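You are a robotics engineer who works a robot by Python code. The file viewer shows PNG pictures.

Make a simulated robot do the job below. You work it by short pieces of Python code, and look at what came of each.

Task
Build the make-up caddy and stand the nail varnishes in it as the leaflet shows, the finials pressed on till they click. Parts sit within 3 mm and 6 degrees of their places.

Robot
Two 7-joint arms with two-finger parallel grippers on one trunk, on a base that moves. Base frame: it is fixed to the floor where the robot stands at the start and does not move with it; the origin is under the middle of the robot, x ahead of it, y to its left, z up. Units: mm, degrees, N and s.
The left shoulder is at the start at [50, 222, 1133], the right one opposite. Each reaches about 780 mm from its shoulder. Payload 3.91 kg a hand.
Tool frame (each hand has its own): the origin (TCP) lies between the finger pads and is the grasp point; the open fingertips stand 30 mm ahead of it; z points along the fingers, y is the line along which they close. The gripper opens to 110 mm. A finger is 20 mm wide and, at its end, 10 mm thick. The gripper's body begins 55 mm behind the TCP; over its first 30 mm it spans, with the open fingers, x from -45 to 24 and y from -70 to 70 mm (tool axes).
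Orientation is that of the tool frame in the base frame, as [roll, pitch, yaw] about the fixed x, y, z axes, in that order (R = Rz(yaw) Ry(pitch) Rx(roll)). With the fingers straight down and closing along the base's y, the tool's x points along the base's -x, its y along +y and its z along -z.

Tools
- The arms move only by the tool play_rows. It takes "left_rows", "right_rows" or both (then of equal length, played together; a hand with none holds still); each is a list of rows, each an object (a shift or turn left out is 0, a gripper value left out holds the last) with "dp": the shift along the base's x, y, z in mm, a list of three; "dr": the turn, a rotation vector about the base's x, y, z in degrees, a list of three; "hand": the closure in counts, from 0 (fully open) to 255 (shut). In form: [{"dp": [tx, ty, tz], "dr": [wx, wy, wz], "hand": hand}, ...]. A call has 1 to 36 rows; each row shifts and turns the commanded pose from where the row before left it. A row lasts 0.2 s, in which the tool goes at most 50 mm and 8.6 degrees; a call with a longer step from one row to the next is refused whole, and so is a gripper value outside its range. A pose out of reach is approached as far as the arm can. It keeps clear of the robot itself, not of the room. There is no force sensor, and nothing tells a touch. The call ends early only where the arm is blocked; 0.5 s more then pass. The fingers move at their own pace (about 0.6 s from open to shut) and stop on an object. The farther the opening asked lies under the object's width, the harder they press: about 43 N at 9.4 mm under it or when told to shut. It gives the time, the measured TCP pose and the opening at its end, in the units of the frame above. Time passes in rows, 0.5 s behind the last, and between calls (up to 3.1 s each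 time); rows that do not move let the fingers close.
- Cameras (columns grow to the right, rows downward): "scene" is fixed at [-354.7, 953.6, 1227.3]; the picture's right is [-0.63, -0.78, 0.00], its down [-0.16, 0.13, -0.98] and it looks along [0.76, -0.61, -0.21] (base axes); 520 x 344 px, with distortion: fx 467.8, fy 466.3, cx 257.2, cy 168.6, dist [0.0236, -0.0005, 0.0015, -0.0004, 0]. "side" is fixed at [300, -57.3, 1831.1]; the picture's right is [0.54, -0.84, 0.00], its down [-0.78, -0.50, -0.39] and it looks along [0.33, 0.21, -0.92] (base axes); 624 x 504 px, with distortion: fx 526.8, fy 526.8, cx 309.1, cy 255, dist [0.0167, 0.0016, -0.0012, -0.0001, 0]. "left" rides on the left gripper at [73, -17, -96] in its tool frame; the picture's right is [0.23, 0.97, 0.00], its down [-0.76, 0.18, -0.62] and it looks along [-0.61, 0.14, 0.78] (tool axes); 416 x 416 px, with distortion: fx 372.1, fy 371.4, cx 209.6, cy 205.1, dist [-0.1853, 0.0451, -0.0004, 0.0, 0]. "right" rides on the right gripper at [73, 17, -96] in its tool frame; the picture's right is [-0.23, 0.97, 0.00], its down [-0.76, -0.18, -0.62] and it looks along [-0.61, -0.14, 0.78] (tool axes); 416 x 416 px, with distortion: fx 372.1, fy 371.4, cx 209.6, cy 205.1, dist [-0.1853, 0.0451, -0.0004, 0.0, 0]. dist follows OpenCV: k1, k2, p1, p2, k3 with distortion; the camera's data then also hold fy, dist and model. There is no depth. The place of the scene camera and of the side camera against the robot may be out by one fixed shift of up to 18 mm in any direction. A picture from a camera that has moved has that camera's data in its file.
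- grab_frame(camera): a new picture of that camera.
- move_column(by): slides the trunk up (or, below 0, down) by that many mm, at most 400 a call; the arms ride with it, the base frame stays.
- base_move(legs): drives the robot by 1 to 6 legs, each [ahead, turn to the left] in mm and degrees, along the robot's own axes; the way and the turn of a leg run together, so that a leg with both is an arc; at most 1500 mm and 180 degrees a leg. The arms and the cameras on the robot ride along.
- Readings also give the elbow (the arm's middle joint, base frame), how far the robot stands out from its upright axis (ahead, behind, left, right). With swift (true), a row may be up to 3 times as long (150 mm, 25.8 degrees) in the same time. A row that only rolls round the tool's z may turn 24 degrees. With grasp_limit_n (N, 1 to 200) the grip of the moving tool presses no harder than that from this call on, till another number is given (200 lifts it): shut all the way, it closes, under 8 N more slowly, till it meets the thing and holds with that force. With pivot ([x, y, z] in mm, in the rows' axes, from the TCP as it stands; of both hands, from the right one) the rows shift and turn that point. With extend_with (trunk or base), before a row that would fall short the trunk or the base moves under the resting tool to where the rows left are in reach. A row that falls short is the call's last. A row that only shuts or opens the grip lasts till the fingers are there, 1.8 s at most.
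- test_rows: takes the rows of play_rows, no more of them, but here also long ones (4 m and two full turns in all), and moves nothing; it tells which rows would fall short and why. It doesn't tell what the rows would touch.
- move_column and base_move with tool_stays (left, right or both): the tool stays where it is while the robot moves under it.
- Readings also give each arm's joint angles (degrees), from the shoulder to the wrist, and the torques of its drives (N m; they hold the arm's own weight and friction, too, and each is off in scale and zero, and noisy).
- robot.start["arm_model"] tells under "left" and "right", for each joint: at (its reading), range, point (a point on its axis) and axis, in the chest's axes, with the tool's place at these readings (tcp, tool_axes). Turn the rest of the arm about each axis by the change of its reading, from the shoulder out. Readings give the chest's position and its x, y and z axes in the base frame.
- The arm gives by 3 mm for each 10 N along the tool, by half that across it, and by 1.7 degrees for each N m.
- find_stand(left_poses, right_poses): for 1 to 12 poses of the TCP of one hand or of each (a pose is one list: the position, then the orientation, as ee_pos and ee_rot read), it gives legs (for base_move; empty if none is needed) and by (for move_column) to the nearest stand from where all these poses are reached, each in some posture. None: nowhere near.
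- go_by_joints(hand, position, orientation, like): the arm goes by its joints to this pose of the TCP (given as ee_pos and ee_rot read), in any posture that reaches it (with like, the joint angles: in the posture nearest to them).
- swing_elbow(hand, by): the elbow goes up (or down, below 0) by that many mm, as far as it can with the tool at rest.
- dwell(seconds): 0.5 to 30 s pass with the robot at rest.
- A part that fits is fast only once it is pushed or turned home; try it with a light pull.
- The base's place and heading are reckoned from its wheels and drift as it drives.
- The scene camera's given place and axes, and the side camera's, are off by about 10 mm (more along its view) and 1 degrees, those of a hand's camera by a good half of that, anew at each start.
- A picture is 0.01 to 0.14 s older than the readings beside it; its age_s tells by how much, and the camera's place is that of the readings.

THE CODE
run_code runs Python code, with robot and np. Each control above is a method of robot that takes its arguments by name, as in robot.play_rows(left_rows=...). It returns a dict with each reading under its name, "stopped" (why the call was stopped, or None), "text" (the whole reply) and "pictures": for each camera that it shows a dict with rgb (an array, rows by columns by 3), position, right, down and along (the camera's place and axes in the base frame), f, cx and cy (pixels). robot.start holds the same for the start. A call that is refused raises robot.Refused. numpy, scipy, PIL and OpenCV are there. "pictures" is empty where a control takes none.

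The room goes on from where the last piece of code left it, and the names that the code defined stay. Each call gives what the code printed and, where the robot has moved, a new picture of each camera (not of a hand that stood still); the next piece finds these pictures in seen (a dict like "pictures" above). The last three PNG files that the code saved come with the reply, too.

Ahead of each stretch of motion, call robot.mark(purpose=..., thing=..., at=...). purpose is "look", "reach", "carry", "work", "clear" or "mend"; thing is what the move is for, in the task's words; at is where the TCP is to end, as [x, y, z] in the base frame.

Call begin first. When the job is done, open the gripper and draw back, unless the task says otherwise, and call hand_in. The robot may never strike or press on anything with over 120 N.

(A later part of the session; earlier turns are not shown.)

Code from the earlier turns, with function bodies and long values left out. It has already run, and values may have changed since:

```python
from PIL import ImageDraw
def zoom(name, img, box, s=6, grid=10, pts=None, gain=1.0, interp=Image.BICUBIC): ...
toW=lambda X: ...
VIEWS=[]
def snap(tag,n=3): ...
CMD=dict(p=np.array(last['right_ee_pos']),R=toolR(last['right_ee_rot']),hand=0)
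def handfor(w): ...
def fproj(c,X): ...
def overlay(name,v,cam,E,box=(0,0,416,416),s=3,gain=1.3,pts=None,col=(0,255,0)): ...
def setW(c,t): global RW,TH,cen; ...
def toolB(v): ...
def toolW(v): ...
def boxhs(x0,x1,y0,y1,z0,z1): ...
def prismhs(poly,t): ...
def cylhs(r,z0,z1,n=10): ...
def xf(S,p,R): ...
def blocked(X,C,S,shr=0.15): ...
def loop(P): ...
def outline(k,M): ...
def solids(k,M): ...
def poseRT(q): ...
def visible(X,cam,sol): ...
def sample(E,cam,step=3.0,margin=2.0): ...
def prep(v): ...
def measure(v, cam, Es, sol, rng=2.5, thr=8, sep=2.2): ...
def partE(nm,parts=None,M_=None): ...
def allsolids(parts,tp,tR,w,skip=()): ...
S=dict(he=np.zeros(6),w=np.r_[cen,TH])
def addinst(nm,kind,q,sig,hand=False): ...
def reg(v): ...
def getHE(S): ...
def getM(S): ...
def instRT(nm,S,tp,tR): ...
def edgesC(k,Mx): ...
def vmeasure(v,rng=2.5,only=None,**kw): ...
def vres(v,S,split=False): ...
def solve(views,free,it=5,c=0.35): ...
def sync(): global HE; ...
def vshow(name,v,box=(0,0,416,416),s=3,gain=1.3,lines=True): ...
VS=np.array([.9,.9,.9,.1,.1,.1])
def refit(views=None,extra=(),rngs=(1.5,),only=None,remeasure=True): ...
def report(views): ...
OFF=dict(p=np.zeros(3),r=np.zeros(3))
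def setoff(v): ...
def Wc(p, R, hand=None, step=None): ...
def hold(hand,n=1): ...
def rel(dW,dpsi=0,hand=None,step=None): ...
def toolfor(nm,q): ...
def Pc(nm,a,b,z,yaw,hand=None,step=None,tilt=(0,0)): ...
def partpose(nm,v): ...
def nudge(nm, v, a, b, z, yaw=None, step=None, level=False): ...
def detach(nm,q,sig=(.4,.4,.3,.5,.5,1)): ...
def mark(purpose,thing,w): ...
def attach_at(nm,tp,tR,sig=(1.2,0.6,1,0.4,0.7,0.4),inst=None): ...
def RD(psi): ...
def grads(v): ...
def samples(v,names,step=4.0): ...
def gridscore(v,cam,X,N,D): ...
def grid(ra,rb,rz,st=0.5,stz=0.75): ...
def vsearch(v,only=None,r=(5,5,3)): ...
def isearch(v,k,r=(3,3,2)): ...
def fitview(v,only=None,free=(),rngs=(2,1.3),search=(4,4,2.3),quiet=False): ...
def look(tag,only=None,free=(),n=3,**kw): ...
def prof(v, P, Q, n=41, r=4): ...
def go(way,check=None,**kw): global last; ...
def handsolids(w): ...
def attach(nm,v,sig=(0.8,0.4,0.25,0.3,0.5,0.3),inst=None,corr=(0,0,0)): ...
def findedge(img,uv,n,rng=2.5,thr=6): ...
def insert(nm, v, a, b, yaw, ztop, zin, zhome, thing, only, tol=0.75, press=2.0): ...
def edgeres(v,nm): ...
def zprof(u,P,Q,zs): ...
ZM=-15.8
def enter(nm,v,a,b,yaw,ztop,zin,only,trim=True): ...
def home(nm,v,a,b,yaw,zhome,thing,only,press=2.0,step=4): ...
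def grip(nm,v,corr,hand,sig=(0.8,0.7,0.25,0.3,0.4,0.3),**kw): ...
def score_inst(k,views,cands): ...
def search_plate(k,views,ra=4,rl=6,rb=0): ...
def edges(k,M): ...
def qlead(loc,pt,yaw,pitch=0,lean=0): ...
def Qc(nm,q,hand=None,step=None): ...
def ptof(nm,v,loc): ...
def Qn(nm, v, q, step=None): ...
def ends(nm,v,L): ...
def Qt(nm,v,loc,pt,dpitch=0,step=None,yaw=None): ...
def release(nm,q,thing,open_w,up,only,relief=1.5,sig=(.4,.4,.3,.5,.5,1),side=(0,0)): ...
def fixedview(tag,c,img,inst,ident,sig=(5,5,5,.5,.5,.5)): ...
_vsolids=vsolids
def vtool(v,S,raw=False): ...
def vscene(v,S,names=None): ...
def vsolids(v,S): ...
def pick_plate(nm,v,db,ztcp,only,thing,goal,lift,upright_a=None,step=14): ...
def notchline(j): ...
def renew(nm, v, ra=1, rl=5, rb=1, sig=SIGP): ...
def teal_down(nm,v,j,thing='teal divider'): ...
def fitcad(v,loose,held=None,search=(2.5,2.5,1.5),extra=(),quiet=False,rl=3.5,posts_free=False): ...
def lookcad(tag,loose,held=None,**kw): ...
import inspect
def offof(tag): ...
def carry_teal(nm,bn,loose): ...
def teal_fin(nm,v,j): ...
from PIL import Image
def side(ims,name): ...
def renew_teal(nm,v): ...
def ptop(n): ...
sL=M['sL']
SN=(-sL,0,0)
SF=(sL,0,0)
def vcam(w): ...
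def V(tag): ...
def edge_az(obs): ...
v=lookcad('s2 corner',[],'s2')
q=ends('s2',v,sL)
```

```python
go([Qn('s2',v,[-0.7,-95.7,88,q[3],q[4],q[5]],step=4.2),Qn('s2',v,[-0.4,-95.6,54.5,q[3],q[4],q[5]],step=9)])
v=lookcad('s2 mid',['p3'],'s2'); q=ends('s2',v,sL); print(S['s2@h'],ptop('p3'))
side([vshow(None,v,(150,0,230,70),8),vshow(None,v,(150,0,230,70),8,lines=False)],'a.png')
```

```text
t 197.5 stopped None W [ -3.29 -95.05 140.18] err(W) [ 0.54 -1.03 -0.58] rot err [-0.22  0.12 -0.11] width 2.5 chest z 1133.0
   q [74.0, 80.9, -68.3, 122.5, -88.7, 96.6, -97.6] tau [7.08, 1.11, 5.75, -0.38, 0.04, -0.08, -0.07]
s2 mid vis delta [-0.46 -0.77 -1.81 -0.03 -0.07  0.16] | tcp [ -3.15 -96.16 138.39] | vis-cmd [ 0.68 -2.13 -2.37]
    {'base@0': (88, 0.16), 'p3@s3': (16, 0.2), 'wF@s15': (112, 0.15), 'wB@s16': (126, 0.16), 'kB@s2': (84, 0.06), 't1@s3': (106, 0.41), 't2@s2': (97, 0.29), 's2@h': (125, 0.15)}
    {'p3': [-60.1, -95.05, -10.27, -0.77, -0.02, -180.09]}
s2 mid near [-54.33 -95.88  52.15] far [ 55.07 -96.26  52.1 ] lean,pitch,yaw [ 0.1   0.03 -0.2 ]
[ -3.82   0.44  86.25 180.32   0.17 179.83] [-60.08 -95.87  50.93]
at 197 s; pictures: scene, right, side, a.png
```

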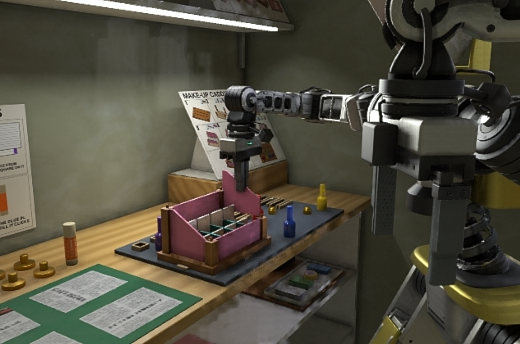

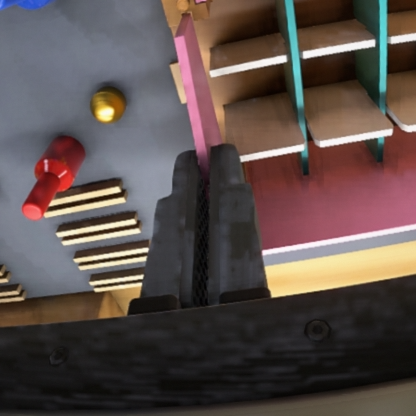

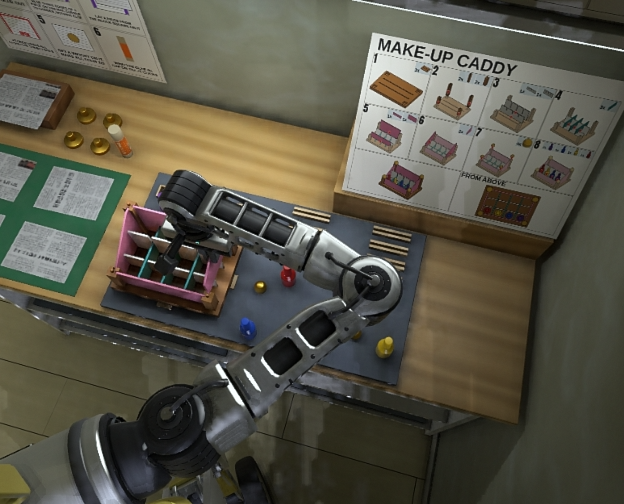

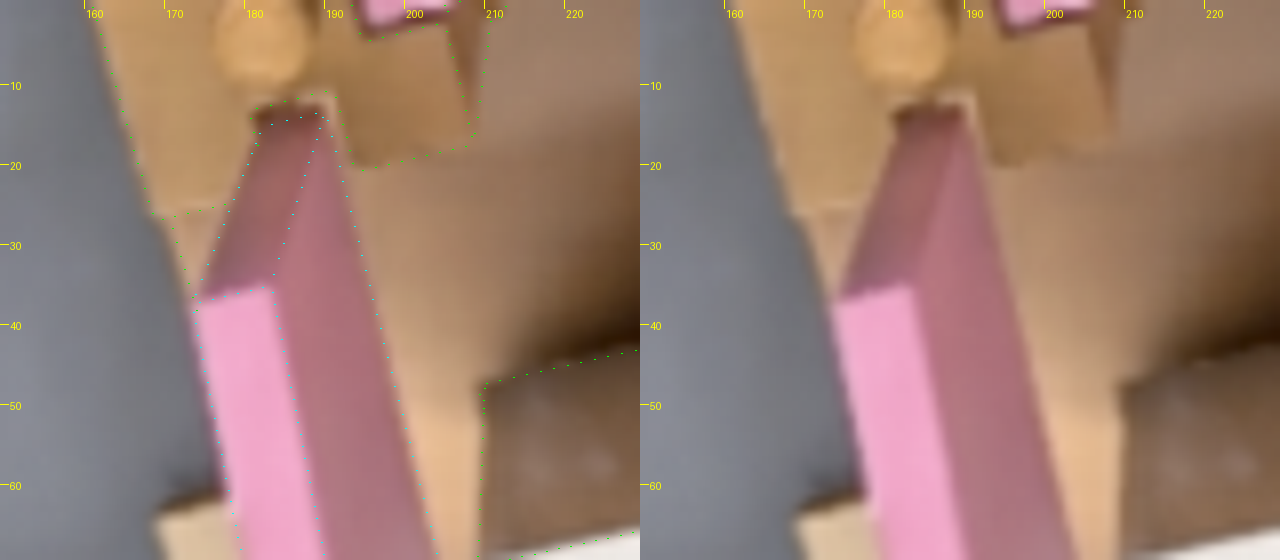

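```python
go([rel([0,0,-6],step=2.0)])
v=lookcad('s2 in',['p3'],'s2'); q=ends('s2',v,sL); print(S['s2@h'],ptop('p3'))
if ptof('s2',v,SN)[2]<48.3 and abs(q[4])<0.6:
    setoff(v); mark('work','side',toolfor('s2',[0,-95.5,0,0,0,0])[0])
    go([Qn('s2',v,[0,-95.6,4,q[3],q[4],q[5]],step=7),Qn('s2',v,[0,-95.5,-1.6,q[3],q[4],q[5]],step=3)])
    v=lookcad('s2 home',['p3'],'s2'); q=ends('s2',v,sL)
vshow('a.png',v,(0,0,416,320),3)
```

```text
t 198.3 stopped None W [ -4.01 -93.44 133.48] err(W) [-0.18  0.59 -1.28] rot err [-0.22  0.12 -0.11] width 2.5 chest z 1133.0
   q [73.3, 80.8, -68.7, 122.6, -89.4, 95.8, -97.5] tau [6.96, 0.73, 6.02, 0.03, 0.09, -0.02, -0.04]
s2 in vis delta [ 0.31 -1.23  0.7   0.05 -0.08  0.08] | tcp [ -3.54 -95.39 132.9 ] | vis-cmd [ 0.29 -1.36 -1.86]
    {'base@0': (89, 0.12), 'p3@s4': (21, 0.35), 'wF@s15': (112, 0.15), 'wB@s16': (120, 0.14), 'kB@s2': (83, 0.17), 't1@s3': (108, 0.39), 't2@s2': (101, 0.28), 's2@h': (113, 0.16)}
    {'p3': [-60.16, -95.03, -10.27, -0.49, 0.35, -180.2]}
s2 in near [-54.73 -95.22  46.68] far [ 54.67 -95.56  46.6 ] lean,pitch,yaw [ 0.05  0.04 -0.18]
[ -3.85   0.45  86.24 180.34   0.18 179.83] [-60.53 -95.55  50.93]
t 200.4 stopped None W [ -3.06 -94.08  86.68] err(W) [0.74 0.06 0.16] rot err [-0.12  0.02 -0.11] width 2.5 chest z 1133.0
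   q [67.4, 80.9, -72.3, 122.5, -95.3, 88.3, -97.8] tau [7.01, 2.39, 5.16, 0.5, 0.09, -0.1, -0.02]
s2 home vis delta [ 0.6  -1.05 -1.51  0.05 -0.09  0.12] | tcp [ -3.71 -95.91  85.87] | vis-cmd [ 0.09 -1.77 -0.65]
    {'base@0': (105, 0.31), 'p3@s5': (49, 0.16), 'kF@s': (35, 0.29), 'wF@s15': (128, 0.21), 'wB@s16': (109, 0.12), 'kB@s2': (1, 0.35), 't1@s3': (120, 0.62), 't2@s2': (23, 0.48), 's2@h': (68, 0.25)}
    {'p3': [-60.2, -95.05, -10.29, -0.57, 0.45, -180.24]}
s2 home near [-54.37 -95.66  -0.39] far [ 55.03 -96.17  -0.33] lean,pitch,yaw [ 0.   -0.03 -0.26]
at 200 s; pictures: scene, right, side, a.png
```

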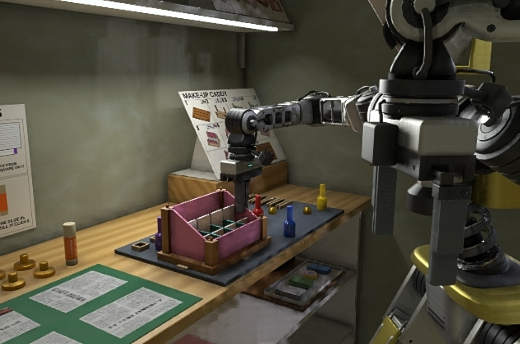

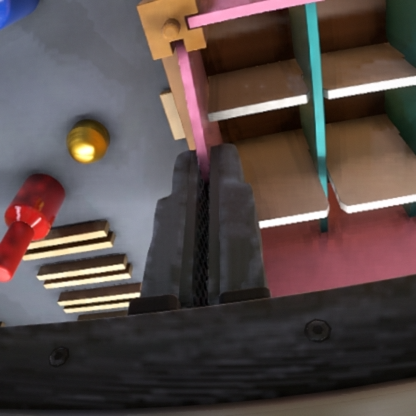

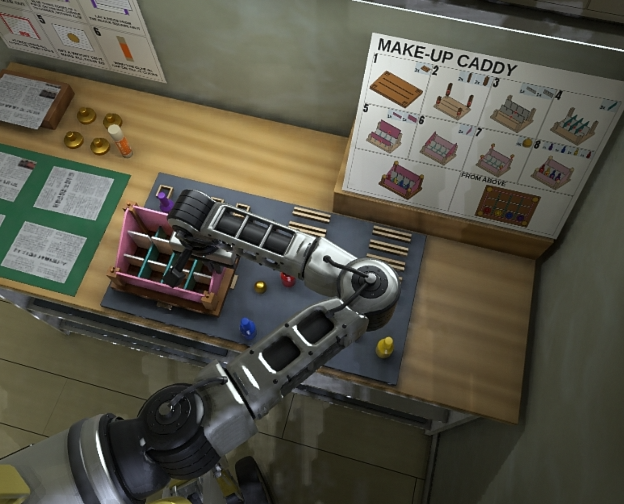

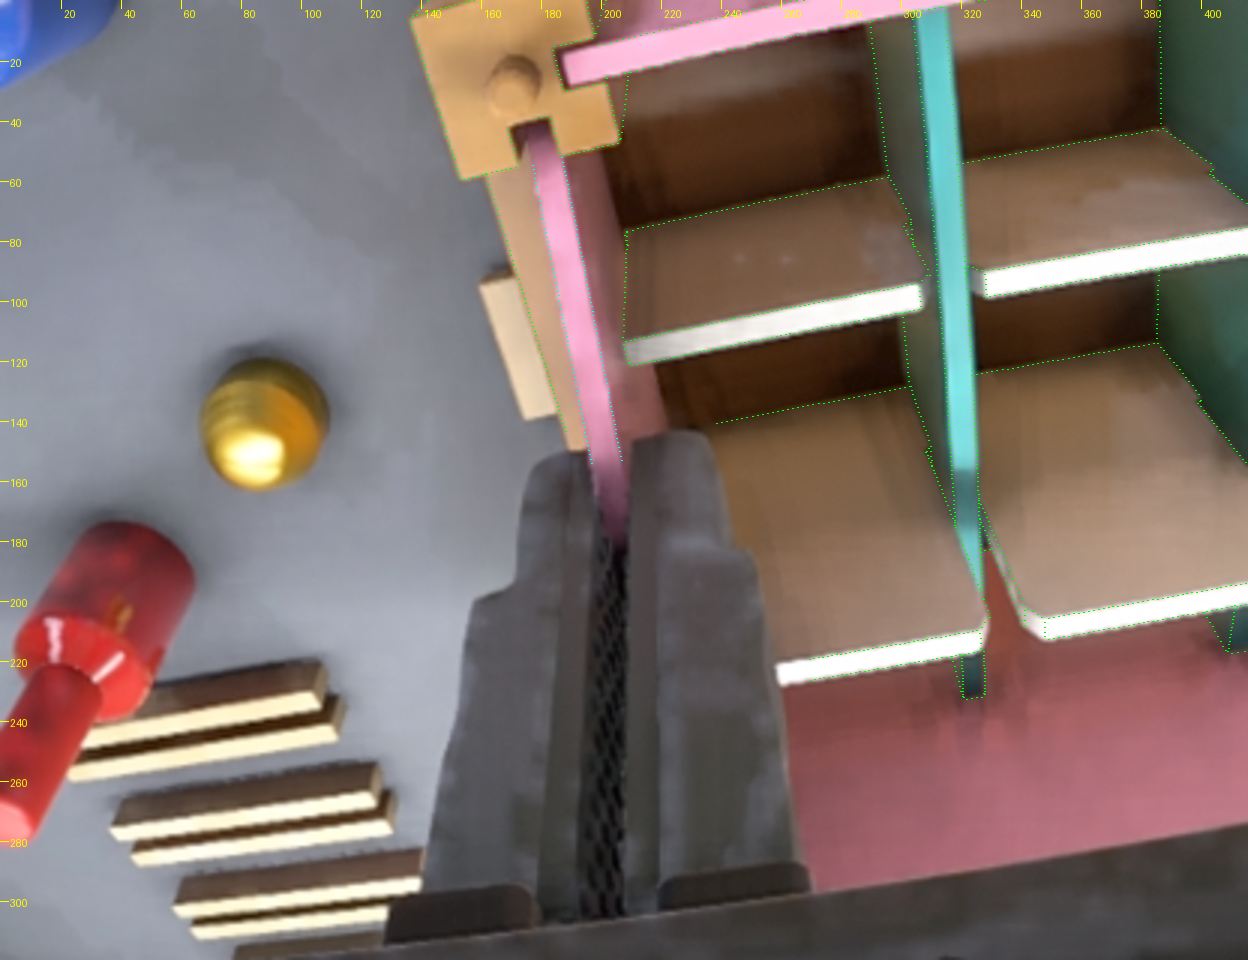

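```python
FP={'f1':(117,-92),'f2':(1.4,-172),'f3':(44,-317),'f4':(-40,-375)}
def tiles(nm,pos,zc=-6,half=30,n=12,s=5,minr=0):
    out=[]
    for w in VIEWS:
        if w.get('fixed'): continue
        c=vcam(w); X=np.array([[pos[0],pos[1],zc]])
        d=X[0]-c['position']
        if d@c['along']<50: continue
        uv=fproj(c,X)[0]
        if not(15<uv[0]<401 and 15<uv[1]<280): continue
        if d@c['along']/np.linalg.norm(d)<0.78: continue
        if 105<uv[0]<300 and uv[1]>125: continue
        if 150<uv[0]<225: continue
        el=np.degrees(np.arctan2(-d[2],np.hypot(d[0],d[1])))
        out.append((np.linalg.norm(d),el,w,uv))
    return out
ims=[]
for nm in FP:
    t=tiles(nm,FP[nm]); print(nm,len(t),[(x[2]['tag'],int(x[0]),int(x[1])) for x in sorted(t,key=lambda x:x[0])[:14]])
t=tiles('f2',FP['f2'])+tiles('f1',FP['f1'])+tiles('f3',FP['f3'])
sel=sorted(t,key=lambda x:x[0])[:4]+sorted(t,key=lambda x:x[1])[:4]
def grid(ims,nc,name):
    w=max(i.width for i in ims); h=max(i.height for i in ims); o=Image.new('RGB',(w*nc,h*((len(ims)+nc-1)//nc)))
    for j,i in enumerate(ims): o.paste(i,(w*(j%nc),h*(j//nc)))
    o.save(name)
for d,el,w,uv in sel:
    u,vv=int(uv[0]),int(uv[1]); h=int(372/d*20); print(w['tag'],d,el)
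    ims.append(Image.fromarray(w['cam']['rgb']).crop((u-h,vv-h,u+h,vv+h)).resize((360,360),Image.BICUBIC))
grid(ims,4,'a.png')
```

```text
f1 26 [('at p3', 178, 56), ('p3 lifted', 211, 61), ('over p2', 284, 58), ('wB home', 291, 38), ('wB level', 296, 39), ('wB corner', 300, 38), ('wB hover', 303, 39), ('wB low', 303, 39), ('kB home', 304, 42), ('wB left', 325, 45), ('way3', 326, 53), ('p2 lifted', 329, 62), ('kB past', 333, 47), ('kB mid', 337, 48)]
f2 33 [('at kF', 184, 53), ('over kF', 207, 57), ('p3 home', 224, 43), ('p3 in', 228, 44), ('s2 home', 230, 55), ('p3 in', 231, 44), ('p3 eased', 231, 45), ('p3 hover', 234, 45), ('over wF', 248, 54), ('p4 home', 252, 53), ('kF lifted', 254, 69), ('p4 in', 259, 54), ('to rack', 259, 66), ('p4 low', 264, 55)]
f3 4 [('t3 lifted', 243, 73), ('s1 lifted', 303, 70), ('s2 lifted', 313, 66), ('over kB', 351, 40)]
f4 7 [('over t1', 211, 52), ('to teal', 264, 52), ('t1 lifted', 272, 60), ('t2 lifted', 281, 56), ('t3 lifted', 289, 53), ('s1 lifted', 349, 55), ('s2 lifted', 364, 52)]
at p3 178.38112208433398 56.631533395532486
at kF 184.67948988697884 53.49703103807896
over kF 207.91319535546262 57.709322568631805
p3 lifted 211.3082336765132 61.04840372826904
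kF corner 361.11410621213736 35.78989528591521
kF aim 360.8868613442498 35.79345993898537
kF low 363.33648243352974 36.81819492113088
kF left 362.82407519917143 37.53071401042676
at 200 s; pictures: a.png
```

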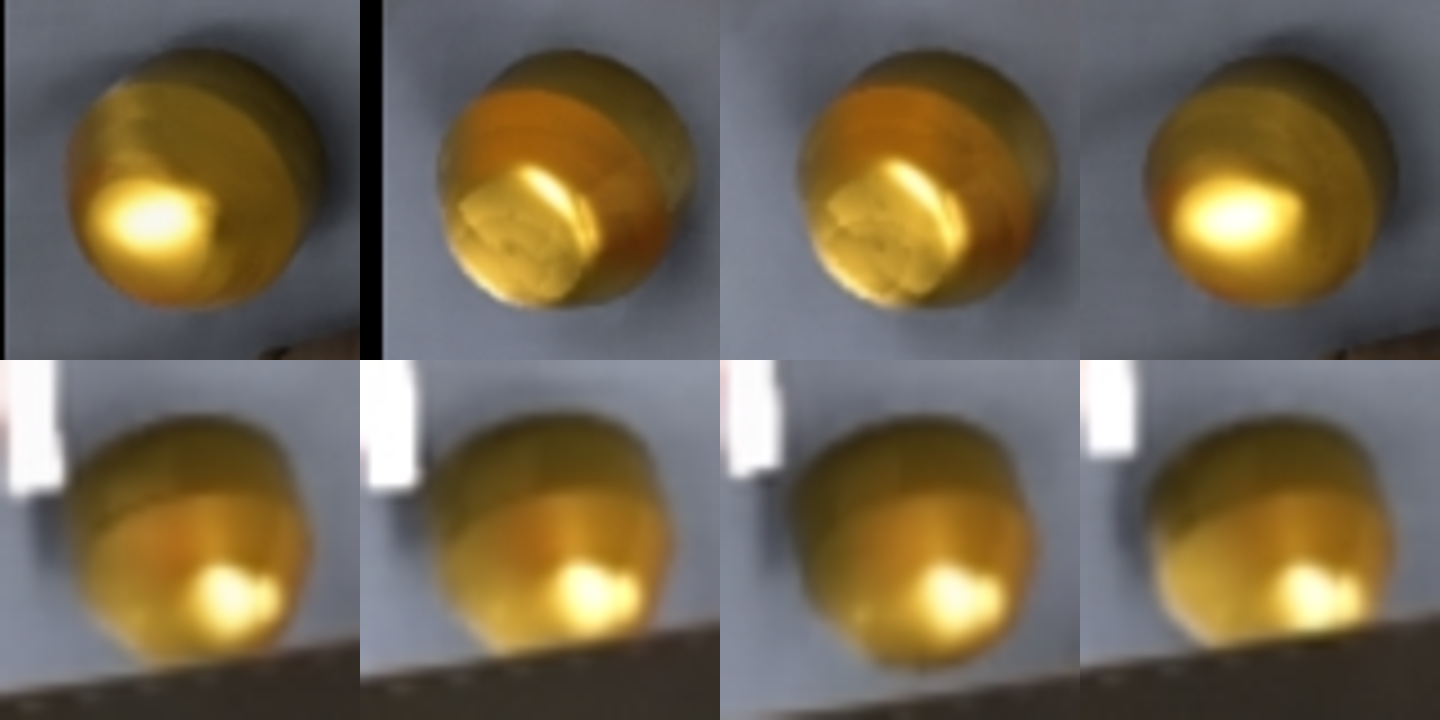

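```python
from scipy.spatial import ConvexHull
from scipy.optimize import least_squares
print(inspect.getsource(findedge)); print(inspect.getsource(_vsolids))
ANG=np.radians(np.arange(0,360,5.))
def ring(prof):
    return np.array([[r*np.cos(t),r*np.sin(t),z] for r,z in prof for t in ANG])
def dens(prof,n=3):
    out=[]
    for (r0,z0),(r1,z1) in zip(prof[:-1],prof[1:]):
        for t in np.arange(n)/n: out.append((r0+t*(r1-r0),z0+t*(z1-z0)))
    return out+[prof[-1]]
def outline(cam,prof,p,R=np.eye(3),step=2.0):
    # samples on the outline of a convex turned body: (index a, index b, t), pixel, outward normal
    L=ring(prof); X=L@R.T+p; U=fproj(cam,X); h=ConvexHull(U).vertices; c=U.mean(0); out=[]; acc=0
    for i,j in zip(h,np.roll(h,-1)):
        d=U[j]-U[i]; l=np.linalg.norm(d); n=np.array([d[1],-d[0]])/max(l,1e-9)
        if n@(U[i]-c)<0: n=-n
        s=acc
        while s<l: out.append((i,j,s/l,n[0],n[1])); s+=step
        acc=s-l
    o=np.array(out); return o[:,0].astype(int),o[:,1].astype(int),o[:,2],o[:,3:5]
def opts(prof,p,R,i,j,t):
    X=ring(prof)@R.T+p; return X[i]+t[:,None]*(X[j]-X[i])
def omeasure(w,cam,sol,prof,p,R=np.eye(3),rng=2.5,thr=6,keep=None):
    d=p-cam['position']
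    if d@cam['along']<0.6*np.linalg.norm(d): return None
    i,j,t,n=outline(cam,prof,p,R); X=opts(prof,p,R,i,j,t); uv=fproj(cam,X)
    ok=visible(X,cam,sol)&(uv.min(1)>4)&(uv.max(1)<411)
    if keep is not None: ok&=keep(X,uv,n)
    if ok.sum()<4: return None
    i,j,t,n,uv=i[ok],j[ok],t[ok],n[ok],uv[ok]
    off,ok,g=findedge(prep(w),uv,n,rng,thr)
    if ok.sum()<4: return None
    return i[ok],j[ok],t[ok],n[ok],(uv+off[:,None]*n)[ok]
def ores(cam,prof,p,R,m):
    i,j,t,n,uv=m; return ((fproj(cam,opts(prof,p,R,i,j,t))-uv)*n).sum(1)
def fprof(x): return [(x[0],0),(x[0],x[1]),(x[2],x[3]),(x[4],x[5])]
fx=np.array([12.5,10,7.5,18.5,2.5,21.]); FPOS={k:np.array([p[0],p[1],ZM]) for k,p in FP.items()}
def ovshow(w,items,box,s=8,cam=None):
    cam=cam or vcam(w); im=zoom(None,w['cam']['rgb'],box,s,10,gain=1.3); d=ImageDraw.Draw(im)
    for prof,p,R in items:
        i,j,t,n=outline(cam,prof,p,R,1.0)
        for q in (fproj(cam,opts(prof,p,R,i,j,t))-np.array(box[:2])+.5)*s: d.point([tuple(q),(q[0]+1,q[1])],fill=(0,255,0))
    return im
USE={nm:[x[2] for x in sorted(tiles(nm,FP[nm]),key=lambda x:x[0])[:22]] for nm in FP}
CS={id(w):(vcam(w),vsolids(w,S)) for nm in USE for w in USE[nm]}
I3=np.eye(3)
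for rng in (4,3,2.2,1.6):
    ms=[(nm,w,omeasure(w,*CS[id(w)],fprof(fx),FPOS[nm],rng=rng)) for nm in USE for w in USE[nm]]; ms=[m for m in ms if m[2] is not None]
    def f(x):
        r=[ores(CS[id(w)][0],fprof(x[:6]),np.r_[x[6+2*int(nm[1])-2:6+2*int(nm[1])],ZM],I3,m) for nm,w,m in ms]
        return np.r_[np.concatenate(r),(x[:6]-[12.5,10,7.5,18.5,2.5,21.])*0.3]
    r=least_squares(f,np.r_[fx,np.concatenate([FPOS[k][:2] for k in FP])],loss='cauchy',f_scale=max(.4,rng/4))
    fx=r.x[:6]
    for a,k in enumerate(FP): FPOS[k][:2]=r.x[6+2*a:8+2*a]
    print(rng,fx,{k:p[:2].round(1).tolist() for k,p in FPOS.items()},np.median(np.abs(r.fun)))
ims=[]
for nm,tag in (('f1','at p3'),('f2','at kF'),('f2','s2 home'),('f2','p3 home'),('f3','t3 lifted'),('f4','over t1'),('f1','kB home'),('f3','over kB')):
    w=V(tag); uv=fproj(vcam(w),FPOS[nm][None]+[0,0,9])[0].astype(int); ims.append(ovshow(w,[(fprof(fx),FPOS[nm],I3)],(max(uv[0]-36,0),max(uv[1]-36,0),max(uv[0]-36,0)+72,max(uv[1]-36,0)+72),5))
grid(ims,4,'a.png')
```

```text
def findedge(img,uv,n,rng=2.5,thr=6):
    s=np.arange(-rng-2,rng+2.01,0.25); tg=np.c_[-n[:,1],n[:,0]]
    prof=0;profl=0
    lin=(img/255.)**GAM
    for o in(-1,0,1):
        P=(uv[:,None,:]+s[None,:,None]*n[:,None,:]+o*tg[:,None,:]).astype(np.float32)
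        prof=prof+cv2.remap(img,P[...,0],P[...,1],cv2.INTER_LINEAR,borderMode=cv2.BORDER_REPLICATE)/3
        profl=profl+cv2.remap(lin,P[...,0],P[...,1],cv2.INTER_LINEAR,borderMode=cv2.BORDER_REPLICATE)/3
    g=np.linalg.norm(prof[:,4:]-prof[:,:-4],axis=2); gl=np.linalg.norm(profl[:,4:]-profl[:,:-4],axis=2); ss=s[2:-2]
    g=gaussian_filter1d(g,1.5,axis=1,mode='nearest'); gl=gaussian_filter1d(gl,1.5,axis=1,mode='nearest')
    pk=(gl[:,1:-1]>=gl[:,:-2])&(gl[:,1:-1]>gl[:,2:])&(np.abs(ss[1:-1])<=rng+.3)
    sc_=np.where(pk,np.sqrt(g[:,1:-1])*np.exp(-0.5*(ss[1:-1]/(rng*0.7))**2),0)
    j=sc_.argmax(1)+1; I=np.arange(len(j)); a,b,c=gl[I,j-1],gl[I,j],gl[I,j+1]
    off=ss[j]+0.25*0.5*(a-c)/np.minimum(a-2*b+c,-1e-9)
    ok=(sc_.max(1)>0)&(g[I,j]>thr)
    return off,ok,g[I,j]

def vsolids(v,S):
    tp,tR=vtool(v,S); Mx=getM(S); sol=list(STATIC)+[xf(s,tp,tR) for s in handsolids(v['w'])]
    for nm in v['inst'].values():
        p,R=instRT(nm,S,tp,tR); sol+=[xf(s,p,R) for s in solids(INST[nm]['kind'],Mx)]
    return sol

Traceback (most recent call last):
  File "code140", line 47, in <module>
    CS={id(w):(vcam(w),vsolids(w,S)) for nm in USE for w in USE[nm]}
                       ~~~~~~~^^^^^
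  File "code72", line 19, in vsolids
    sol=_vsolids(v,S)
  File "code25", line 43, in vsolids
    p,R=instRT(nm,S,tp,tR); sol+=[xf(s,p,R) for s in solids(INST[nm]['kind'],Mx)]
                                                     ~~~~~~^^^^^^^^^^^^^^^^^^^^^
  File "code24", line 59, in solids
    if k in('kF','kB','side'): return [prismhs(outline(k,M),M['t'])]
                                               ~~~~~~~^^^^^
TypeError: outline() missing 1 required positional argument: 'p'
at 200 s; pictures: none, as the robot has not moved
```

```python
import linecache, ast, re
lath_outline=outline
srcs={k:''.join(linecache.getlines(k)) for k in list(linecache.cache) if re.fullmatch(r'code\d+',k)}
names=['outline','ring','dens','opts','V','side','grid','tiles','ores','omeasure','fprof','ovshow','ANG','USE','CS','I3','FP','FPOS','fx','NEAR','FAR','SN','SF','ptop','offof','vcam','RK','kL','sL','f','r','t','ms','sel','c1','c2','c3','c4','c5','P','Q','d','vs','sd','N','c','yaw']
for k in sorted(srcs,key=lambda s:int(s[4:])):
    if int(k[4:])>=79: continue
    try: tr=ast.parse(srcs[k])
    except Exception: continue
    for nd in tr.body:
        if isinstance(nd,ast.FunctionDef) and nd.name in names: print(k,nd.name)
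import builtins,dis
fn={n:g for n,g in globals().items() if callable(g) and hasattr(g,'__code__') and re.fullmatch(r'code\d+',g.__code__.co_filename) and int(g.__code__.co_filename[4:])<79}
def gl(co):
    s={i.argval for i in dis.get_instructions(co) if i.opname=='LOAD_GLOBAL'}
    for c_ in co.co_consts:
        if hasattr(c_,'co_code'): s|=gl(c_)
    return s
print({n:gl(g.__code__)&set(names) for n,g in fn.items() if gl(g.__code__)&set(names)})
```

```text
code24 outline
code36 grid
{'edges': {'outline'}, 'solids': {'outline'}, '_edges': {'outline'}, 'vsearch': {'grid'}, 'isearch': {'grid'}}
at 200 s; pictures: none, as the robot has not moved
```

```python
pgrid=grid
def restore(cell,name):
    for nd in ast.parse(srcs[cell]).body:
        if isinstance(nd,ast.FunctionDef) and nd.name==name:
            exec(compile(ast.Module([nd],[]),cell,'exec'),globals())
restore('code24','outline'); restore('code36','grid')
def omeasure(w,cam,sol,prof,p,R=np.eye(3),rng=2.5,thr=6,keep=None):
    d=p-cam['position']
    if d@cam['along']<0.6*np.linalg.norm(d): return None
    i,j,t,n=lath_outline(cam,prof,p,R); X=opts(prof,p,R,i,j,t); uv=fproj(cam,X)
    ok=visible(X,cam,sol)&(uv.min(1)>4)&(uv.max(1)<411)
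    if keep is not None: ok&=keep(X,uv,n)
    if ok.sum()<4: return None
    i,j,t,n,uv=i[ok],j[ok],t[ok],n[ok],uv[ok]
    off,ok,g=findedge(prep(w),uv,n,rng,thr)
    if ok.sum()<4: return None
    return i[ok],j[ok],t[ok],n[ok],(uv+off[:,None]*n)[ok]
def ovshow(w,items,box,s=8,cam=None):
    cam=cam or vcam(w); im=zoom(None,w['cam']['rgb'],box,s,10,gain=1.3); d=ImageDraw.Draw(im)
    for prof,p,R in items:
        i,j,t,n=lath_outline(cam,prof,p,R,1.0)
        for q in (fproj(cam,opts(prof,p,R,i,j,t))-np.array(box[:2])+.5)*s: d.point([tuple(q),(q[0]+1,q[1])],fill=(0,255,0))
    return im
CS={id(w):(vcam(w),vsolids(w,S)) for nm in USE for w in USE[nm]}
I3=np.eye(3)
for rng in (4,3,2.2,1.6):
    ms=[(nm,w,omeasure(w,*CS[id(w)],fprof(fx),FPOS[nm],rng=rng)) for nm in USE for w in USE[nm]]; ms=[m for m in ms if m[2] is not None]
    def f(x):
        r=[ores(CS[id(w)][0],fprof(x[:6]),np.r_[x[6+2*int(nm[1])-2:6+2*int(nm[1])],ZM],I3,m) for nm,w,m in ms]
        return np.r_[np.concatenate(r),(x[:6]-[12.5,10,7.5,18.5,2.5,21.])*0.3]
    r=least_squares(f,np.r_[fx,np.concatenate([FPOS[k][:2] for k in FP])],loss='cauchy',f_scale=max(.4,rng/4))
    fx=r.x[:6]
    for a,k in enumerate(FP): FPOS[k][:2]=r.x[6+2*a:8+2*a]
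    print(rng,len(ms),fx,{k:p[:2].round(1).tolist() for k,p in FPOS.items()},np.median(np.abs(r.fun)))
def fshow(lst,name):
    ims=[]
    for nm,tag in lst:
        w=V(tag); uv=fproj(vcam(w),FPOS[nm][None]+[0,0,9])[0].astype(int); ims.append(ovshow(w,[(fprof(fx),FPOS[nm],I3)],(max(uv[0]-36,0),max(uv[1]-36,0),max(uv[0]-36,0)+72,max(uv[1]-36,0)+72),5))
    pgrid(ims,4,name)
fshow((('f1','at p3'),('f2','at kF'),('f2','s2 home'),('f2','p3 home'),('f3','t3 lifted'),('f4','over t1'),('f1','kB home'),('f3','over kB')),'a.png')
```

```text
Traceback (most recent call last):
  File "code142", line 32, in <module>
    r=least_squares(f,np.r_[fx,np.concatenate([FPOS[k][:2] for k in FP])],loss='cauchy',f_scale=max(.4,rng/4))
  File "code142", line 31, in f
    return np.r_[np.concatenate(r),(x[:6]-[12.5,10,7.5,18.5,2.5,21.])*0.3]
                 ~~~~~~~~~~~~~~^^^
ValueError: need at least one array to concatenate
at 200 s; pictures: none, as the robot has not moved
```

```python
def solex(w,ex):
    u=dict(w); u['inst']={k:x for k,x in w['inst'].items() if k not in ex}; return vsolids(u,S)
CS={id(w):(vcam(w),solex(w,FP)) for nm in USE for w in USE[nm]}
for rng in (4,3,2.2,1.6):
    ms=[(nm,w,omeasure(w,*CS[id(w)],fprof(fx),FPOS[nm],rng=rng)) for nm in USE for w in USE[nm]]; ms=[m for m in ms if m[2] is not None]
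    def f(x):
        r=[ores(CS[id(w)][0],fprof(x[:6]),np.r_[x[6+2*int(nm[1])-2:6+2*int(nm[1])],ZM],I3,m) for nm,w,m in ms]
        return np.r_[np.concatenate(r),(x[:6]-[12.5,10,7.5,18.5,2.5,21.])*0.3]
    r=least_squares(f,np.r_[fx,np.concatenate([FPOS[k][:2] for k in FP])],loss='cauchy',f_scale=max(.4,rng/4))
    fx=r.x[:6]
    for a,k in enumerate(FP): FPOS[k][:2]=r.x[6+2*a:8+2*a]
    print(rng,len(ms),fx,{k:p[:2].round(1).tolist() for k,p in FPOS.items()},np.median(np.abs(r.fun)))
def fshow(lst,name):
    ims=[]
    for nm,tag in lst:
        w=V(tag); uv=fproj(vcam(w),FPOS[nm][None]+[0,0,9])[0].astype(int); ims.append(ovshow(w,[(fprof(fx),FPOS[nm],I3)],(max(uv[0]-36,0),max(uv[1]-36,0),max(uv[0]-36,0)+72,max(uv[1]-36,0)+72),5))
    pgrid(ims,4,name)
fshow((('f1','at p3'),('f2','at kF'),('f2','s2 home'),('f2','p3 home'),('f3','t3 lifted'),('f4','over t1'),('f1','kB home'),('f3','over kB')),'a.png')
```

```text
4 51 [12.32 10.87  7.84 18.54  2.5  21.  ] {'f1': [118.0, -92.8], 'f2': [2.0, -173.4], 'f3': [44.1, -317.9], 'f4': [-40.7, -376.7]} 0.2769702176082216
3 51 [12.36 11.03  8.06 18.45  2.5  21.  ] {'f1': [118.0, -92.9], 'f2': [2.0, -173.5], 'f3': [44.2, -317.9], 'f4': [-40.6, -376.7]} 0.24357075756366878
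2.2 51 [12.36 11.06  8.16 18.35  2.5  21.  ] {'f1': [118.0, -92.8], 'f2': [2.1, -173.5], 'f3': [44.2, -317.9], 'f4': [-40.6, -376.7]} 0.24147532777317257
1.6 51 [12.36 11.06  8.19 18.31  2.5  21.  ] {'f1': [118.0, -92.8], 'f2': [2.1, -173.5], 'f3': [44.3, -317.9], 'f4': [-40.6, -376.7]} 0.23452627961332043
at 200 s; pictures: a.png
```

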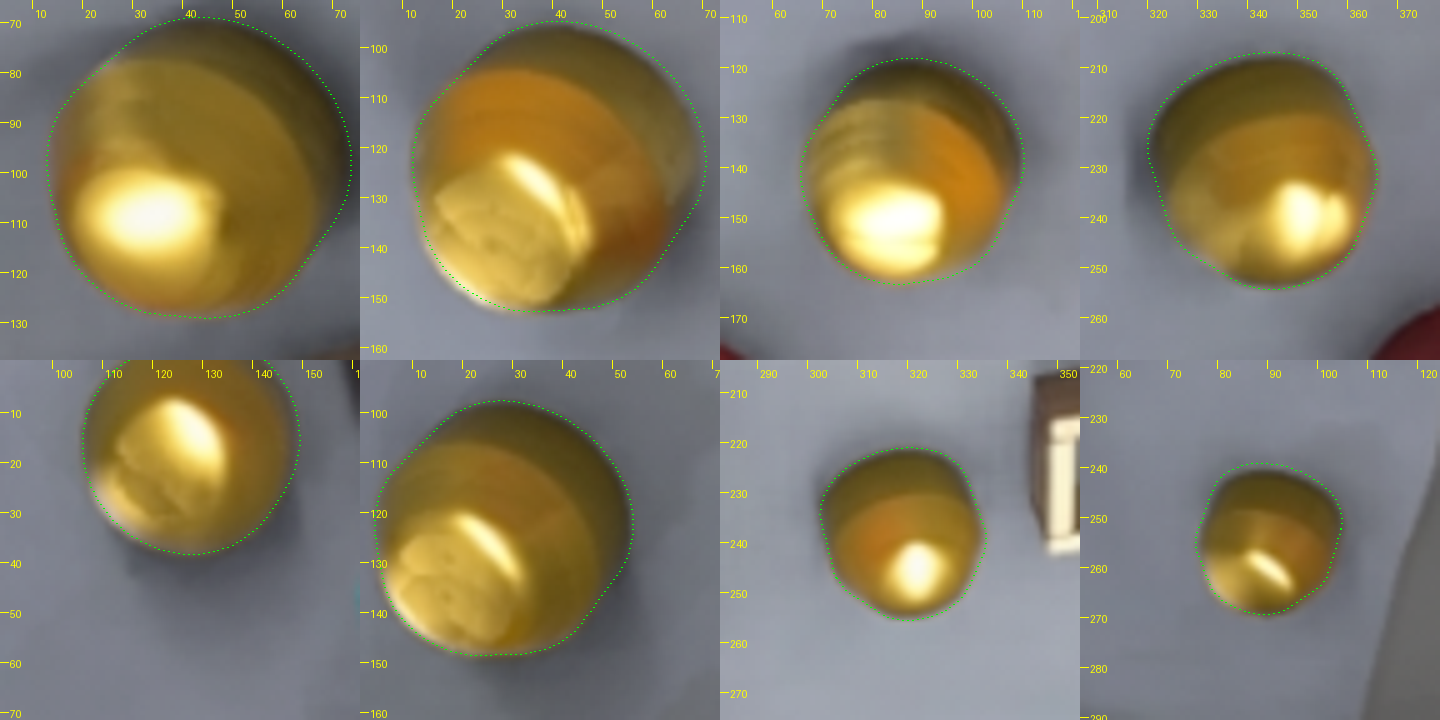

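```python
mark('clear','side',toW(CMD['p'])+[0,0,42])
go([rel([0,0.3,0.5]),rel([0,0.3,0.5],hand=handfor(16)),rel([0,0,42],step=22)])
k=detach('s2',[0.2,-95.7,0,0,0,-0.2],sig=(.8,.6,.6,.6,.3,.3))
v=lookcad('s2 left',['p3'],'s2'); print(S[k],ptop('p3'),ptop('p4'))
vshow('a.png',v,(0,0,416,320),3)
```

```text
t 201.9 stopped None W [ -3.51 -94.77 128.98] err(W) [ 0.29 -0.63  0.46] rot err [-0.02  0.02 -0.11] width 15.8 chest z 1132.9
   q [71.7, 81.0, -67.9, 122.8, -90.2, 95.1, -97.7] tau [7.48, 1.22, 6.06, -0.29, 0.26, 0.08, -0.12]
s2 left vis delta [-0.9  -0.36 -1.06  0.06 -0.04  0.18] | tcp [ -3.14 -96.12 128.04] | vis-cmd [ 0.66 -1.98 -0.48]
    {'base@0': (138, 0.2), 'p3@s6': (24, 0.09), 'p4@s1': (27, 0.41), 'wF@s15': (110, 0.15), 'wB@s16': (107, 0.13), 'kB@s2': (67, 0.11), 't1@s3': (110, 0.54), 't2@s2': (101, 0.24), 's2@s': (125, 0.19)}
    {'p3': [-60.19, -95.05, -10.3, -0.59, 0.39, -180.29]}
[  0.28 -95.85  -0.08   0.17   0.01  -0.19] [-60.61 -95.68  50.9 ] [ 59.91 -96.04 100.8 ]
at 202 s; pictures: scene, right, side, a.png
```

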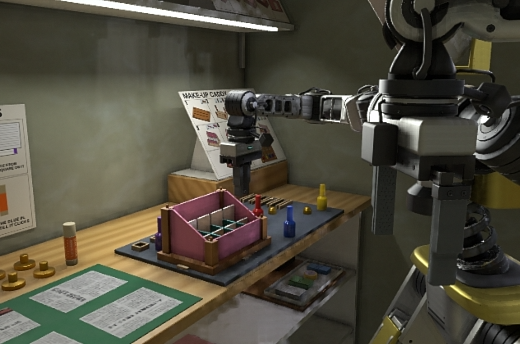

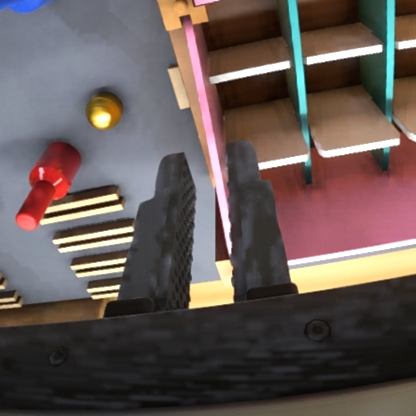

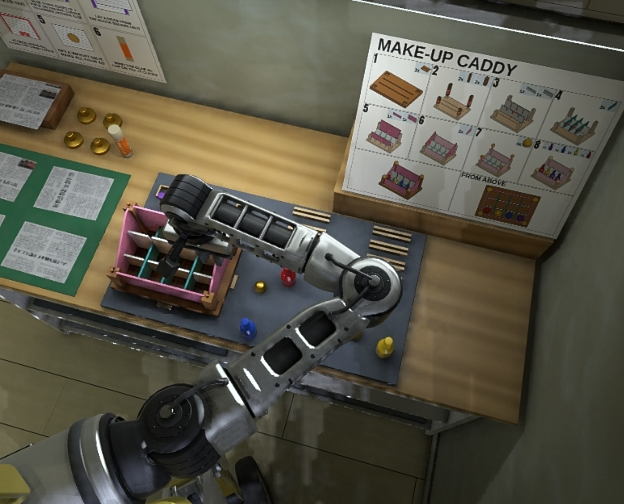

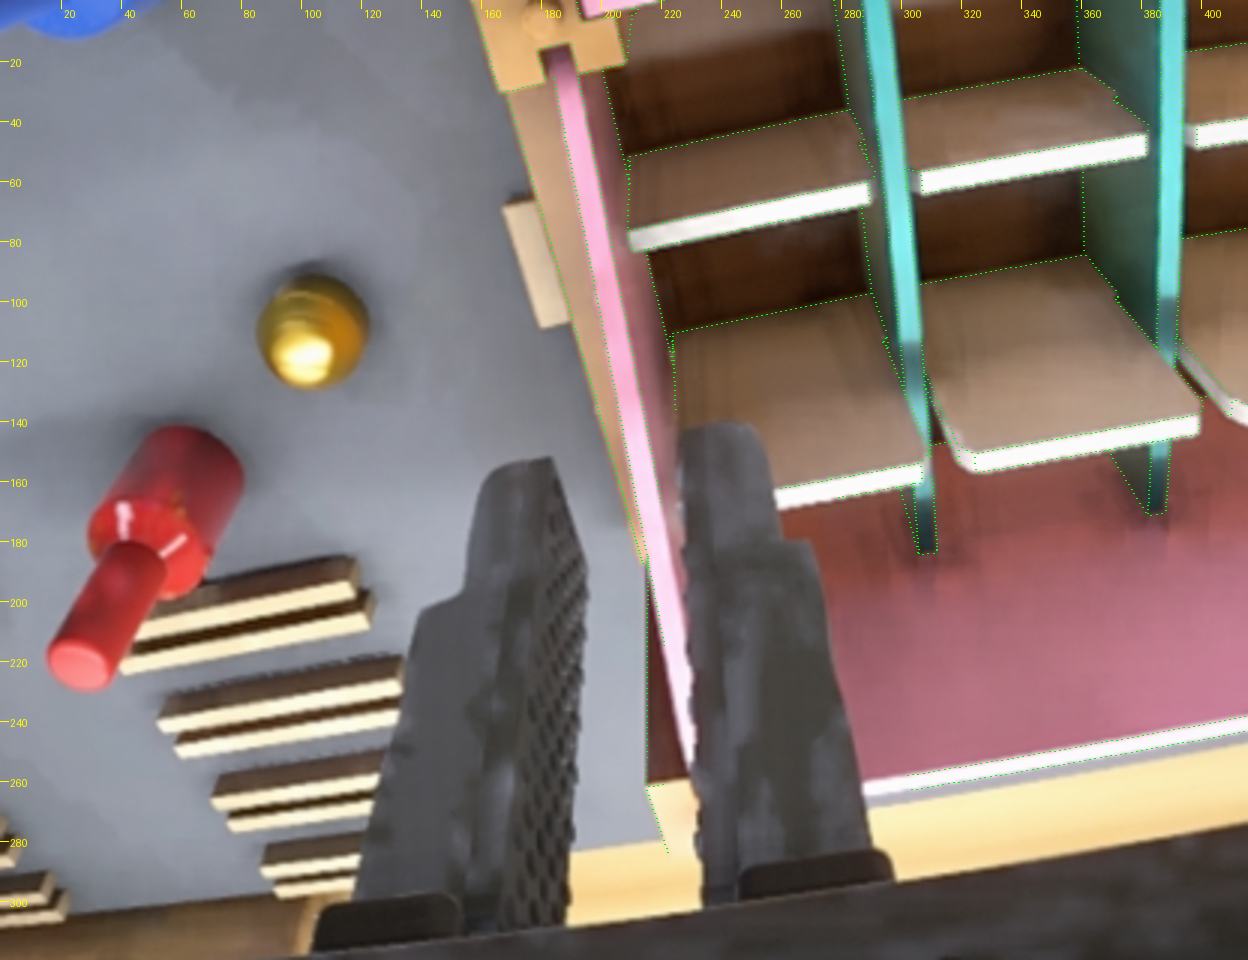

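```python
VP={'purple':(115,62),'red':(32,-223),'yellow':(-57,-436),'blue':(-90,-179)}
VPOS={k:np.array([p[0],p[1],ZM]) for k,p in VP.items()}
def vprofs(x): return [[(x[0],0),(x[0],x[1]),(x[3],x[2])],[(x[3],x[2]),(x[3],x[4])]]
vx=np.array([14.5,38,44,7.3,77.])
def vtiles(pos):
    out=[]
    for w in VIEWS:
        if w.get('fixed'): continue
        c=vcam(w); X=np.array([[pos[0],pos[1],ZM],[pos[0],pos[1],ZM+77]]); d=X-c['position']
        if (d@c['along']/np.linalg.norm(d,axis=1)).min()<0.75: continue
        uv=fproj(c,X)
        if uv.min()<5 or uv[:,0].max()>410 or uv[:,1].max()>290: continue
        if not visible(X+[0,0,3],c,solex(w,VP)).all(): continue
        out.append((np.linalg.norm(d[1]),w))
    return [x[1] for x in sorted(out,key=lambda x:x[0])]
VUSE={k:vtiles(VP[k])[:14] for k in VP}; print({k:[w['tag'] for w in x] for k,x in VUSE.items()})
for k in VP:
    for w in VUSE[k]: CS[('v',id(w))]=(vcam(w),solex(w,VP))
def outside(cam,prof,p,R,margin=2.5):
    h=ConvexHull(fproj(cam,ring(prof)@R.T+p)); eq=h.equations
    return lambda X,uv,n:(uv@eq[:,:2].T+eq[:,2]).max(1)>margin
def vmeas(w,cam,sol,x,p,R=I3,rng=2.5):
    P=vprofs(x); out=[]
    for a in (0,1):
        m=omeasure(w,cam,sol,P[a],p,R,rng,keep=outside(cam,P[1-a],p,R))
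        if m is not None: out.append((a,m))
    return out
for rng in (5,4,3,2.2,1.6):
    ms=[(nm,w,a,m) for nm in VP for w in VUSE[nm] for a,m in vmeas(w,*CS[('v',id(w))],vx,VPOS[nm],rng=rng)]
    ix={k:5+2*a for a,k in enumerate(VP)}
    def f(x):
        P=vprofs(x[:5]); return np.r_[np.concatenate([ores(CS[('v',id(w))][0],P[a],np.r_[x[ix[nm]:ix[nm]+2],ZM],I3,m) for nm,w,a,m in ms]),(x[:5]-[14.5,38,44,7.3,77.])*0.2]
    r=least_squares(f,np.r_[vx,np.concatenate([VPOS[k][:2] for k in VP])],loss='cauchy',f_scale=max(.4,rng/4))
    vx=r.x[:5]
    for k in VP: VPOS[k][:2]=r.x[ix[k]:ix[k]+2]
    print(rng,len(ms),vx,{k:p[:2].round(1).tolist() for k,p in VPOS.items()},np.median(np.abs(r.fun)))
ims=[]
for nm in VP:
    for w in (VUSE[nm][0],VUSE[nm][-1]):
        uv=fproj(vcam(w),VPOS[nm][None]+[0,0,40])[0].astype(int); x0,y0=max(uv[0]-60,0),max(uv[1]-60,0); ims.append(ovshow(w,[(P,VPOS[nm],I3) for P in vprofs(vx)],(x0,y0,x0+120,y0+120),3))
pgrid(ims,4,'a.png')
```

```text
{'purple': ['at p2', 'kB home', 'p1 lifted', 'wB left', 'kB past', 'kB mid', 'kB left', 'way3', 'p2 left', 'kB level', 't2 hover', 't1 hover', 'way2'], 'red': ['over wF', 'to rack', 'wF lifted', 'over wB', 's2 left', 'wB lifted', 's2 in', 's2 mid', 's2 corner', 's2 low', 's2 hover', 'kB lifted'], 'yellow': ['t1 lifted', 't2 lifted', 't3 lifted', 's1 lifted', 's2 lifted'], 'blue': ['p3 left', 'p4 left']}
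5 64 [14.46 35.81 44.06  7.35 76.48] {'purple': [114.1, 62.7], 'red': [32.4, -223.6], 'yellow': [-59.0, -437.9], 'blue': [-90.4, -179.0]} 0.4110568998550522
4 64 [14.53 35.7  44.75  7.45 76.41] {'purple': [114.0, 62.7], 'red': [32.4, -223.7], 'yellow': [-59.1, -438.0], 'blue': [-90.5, -179.0]} 0.38126655971538326
3 64 [14.56 35.67 43.83  7.49 76.36] {'purple': [114.0, 62.7], 'red': [32.4, -223.7], 'yellow': [-59.0, -438.1], 'blue': [-90.5, -179.0]} 0.36754112677315354
2.2 64 [14.57 35.63 44.16  7.53 76.34] {'purple': [114.0, 62.7], 'red': [32.4, -223.7], 'yellow': [-59.0, -438.1], 'blue': [-90.5, -179.1]} 0.3549868130128683
1.6 64 [14.58 35.6  43.97  7.56 76.33] {'purple': [114.0, 62.7], 'red': [32.4, -223.7], 'yellow': [-59.0, -438.2], 'blue': [-90.5, -179.1]} 0.33860039847511414
at 202 s; pictures: a.png
```

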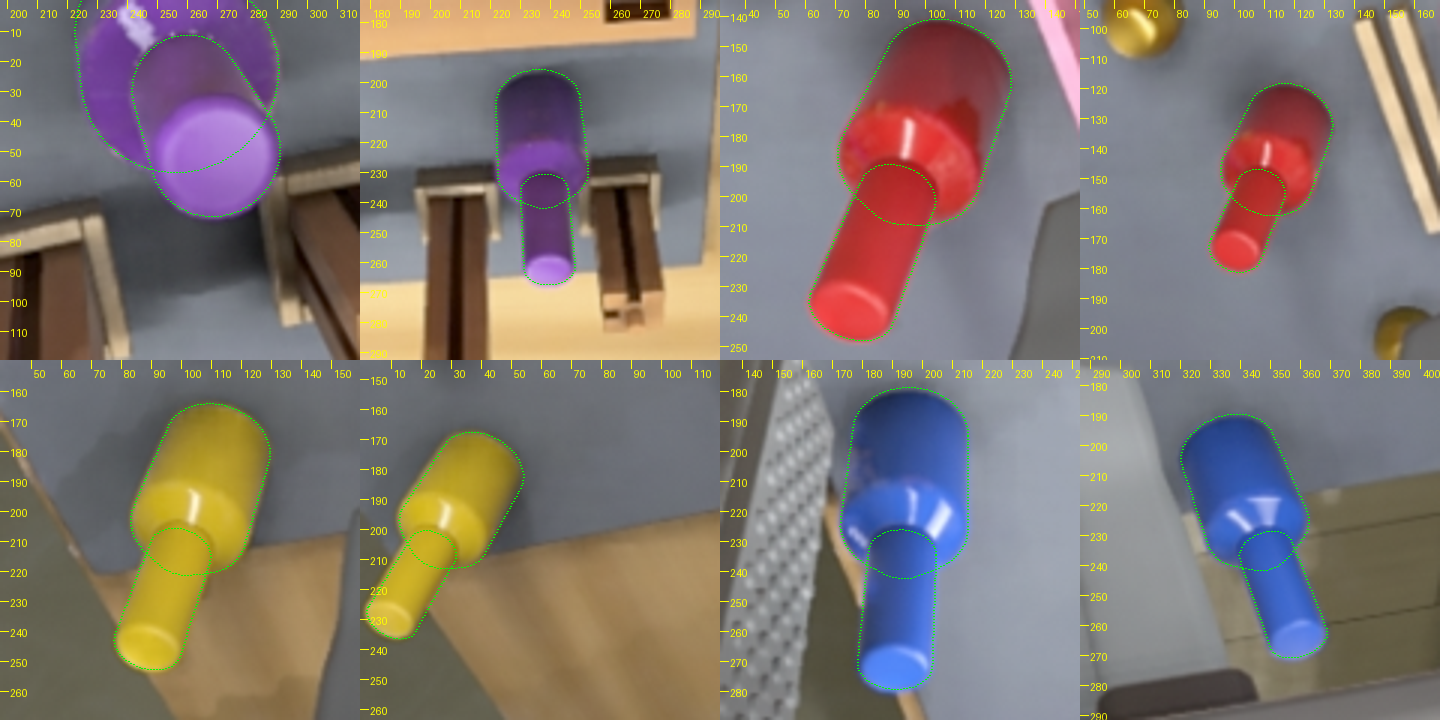

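```python
FZ=ZM+2+30   # TCP height for a finial on the mat
setoff(v); OFF['r']=np.array([0,0.0,0.0])
p=FPOS['f2']; mark('reach','finial',[p[0],p[1],FZ])
go([Wc([0,-152,124],0,hand=handfor(38),step=30),Wc([p[0],p[1]+2,92],0,step=40),Wc([p[0],p[1],46],0,step=24)])
def looklath(tag,items,extra=(),search=True):
    # camera fit on turned parts standing on the mat (and on the caddy's base, if in view)
    v=snap(tag); reg(v); sol=solex(v,list(FP)+list(VP))
    for rng in (6,4,2.5,1.6):
        cam=vcam(v); ms=[]
        for nm in items:
            if nm in FP:
                m=omeasure(v,cam,sol,fprof(fx),FPOS[nm],rng=rng)
                if m is not None: ms.append((fprof(fx),FPOS[nm],m))
            else: ms+=[(vprofs(vx)[a],VPOS[nm],m) for a,m in vmeas(v,cam,sol,vx,VPOS[nm],rng=rng)]
        if extra and rng<3: vmeasure(v,rng,list(extra))
        def f(x):
            S[v['id']][:]=x; cam=vcam(v); r=[ores(cam,P,p,I3,m)/0.5 for P,p,m in ms]
            if extra and rng<3 and v['m']: r.append(vres(v,S)/0.4)
            return np.r_[np.concatenate(r),x/VS*1.0]
        r=least_squares(f,S[v['id']].copy(),loss='soft_l1',f_scale=max(1,rng/2),x_scale=VS); S[v['id']][:]=r.x
    if 'm' not in v: v['m']={}
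    tp,tR=vtool(v,S); print(tag,'vis delta',r.x,'tcp',tp,'vis-cmd',tp-toW(v['cmd'][0]),'n',len(r.fun),'med',np.median(np.abs(r.fun))*0.5); return v
v=looklath('over f2',['f2','red'],extra=['base','p3','s2'])
ovshow(v,[(fprof(fx),FPOS['f2'],I3)]+[(P,VPOS['red'],I3) for P in vprofs(vx)],(0,0,416,320),3).save('a.png')
```

```text
t 203.3 stopped None W [   0.21 -172.62   44.48] err(W) [-1.19 -1.13 -2.  ] rot err [-0.2   0.1   0.01] width 37.6 chest z 1128.3
   q [63.7, 95.5, -80.0, 123.9, -97.1, 75.5, -109.9] tau [4.8, 3.72, 5.5, 0.61, 0.04, -0.05, -0.05]
over f2 vis delta [-0.81 -1.36 -0.16  0.16 -0.01 -0.02] tcp [   0.88 -173.65   44.55] vis-cmd [-0.51 -2.17 -1.93] n 231 med 0.2740584533539643
at 203 s; pictures: scene, right, side, a.png
```

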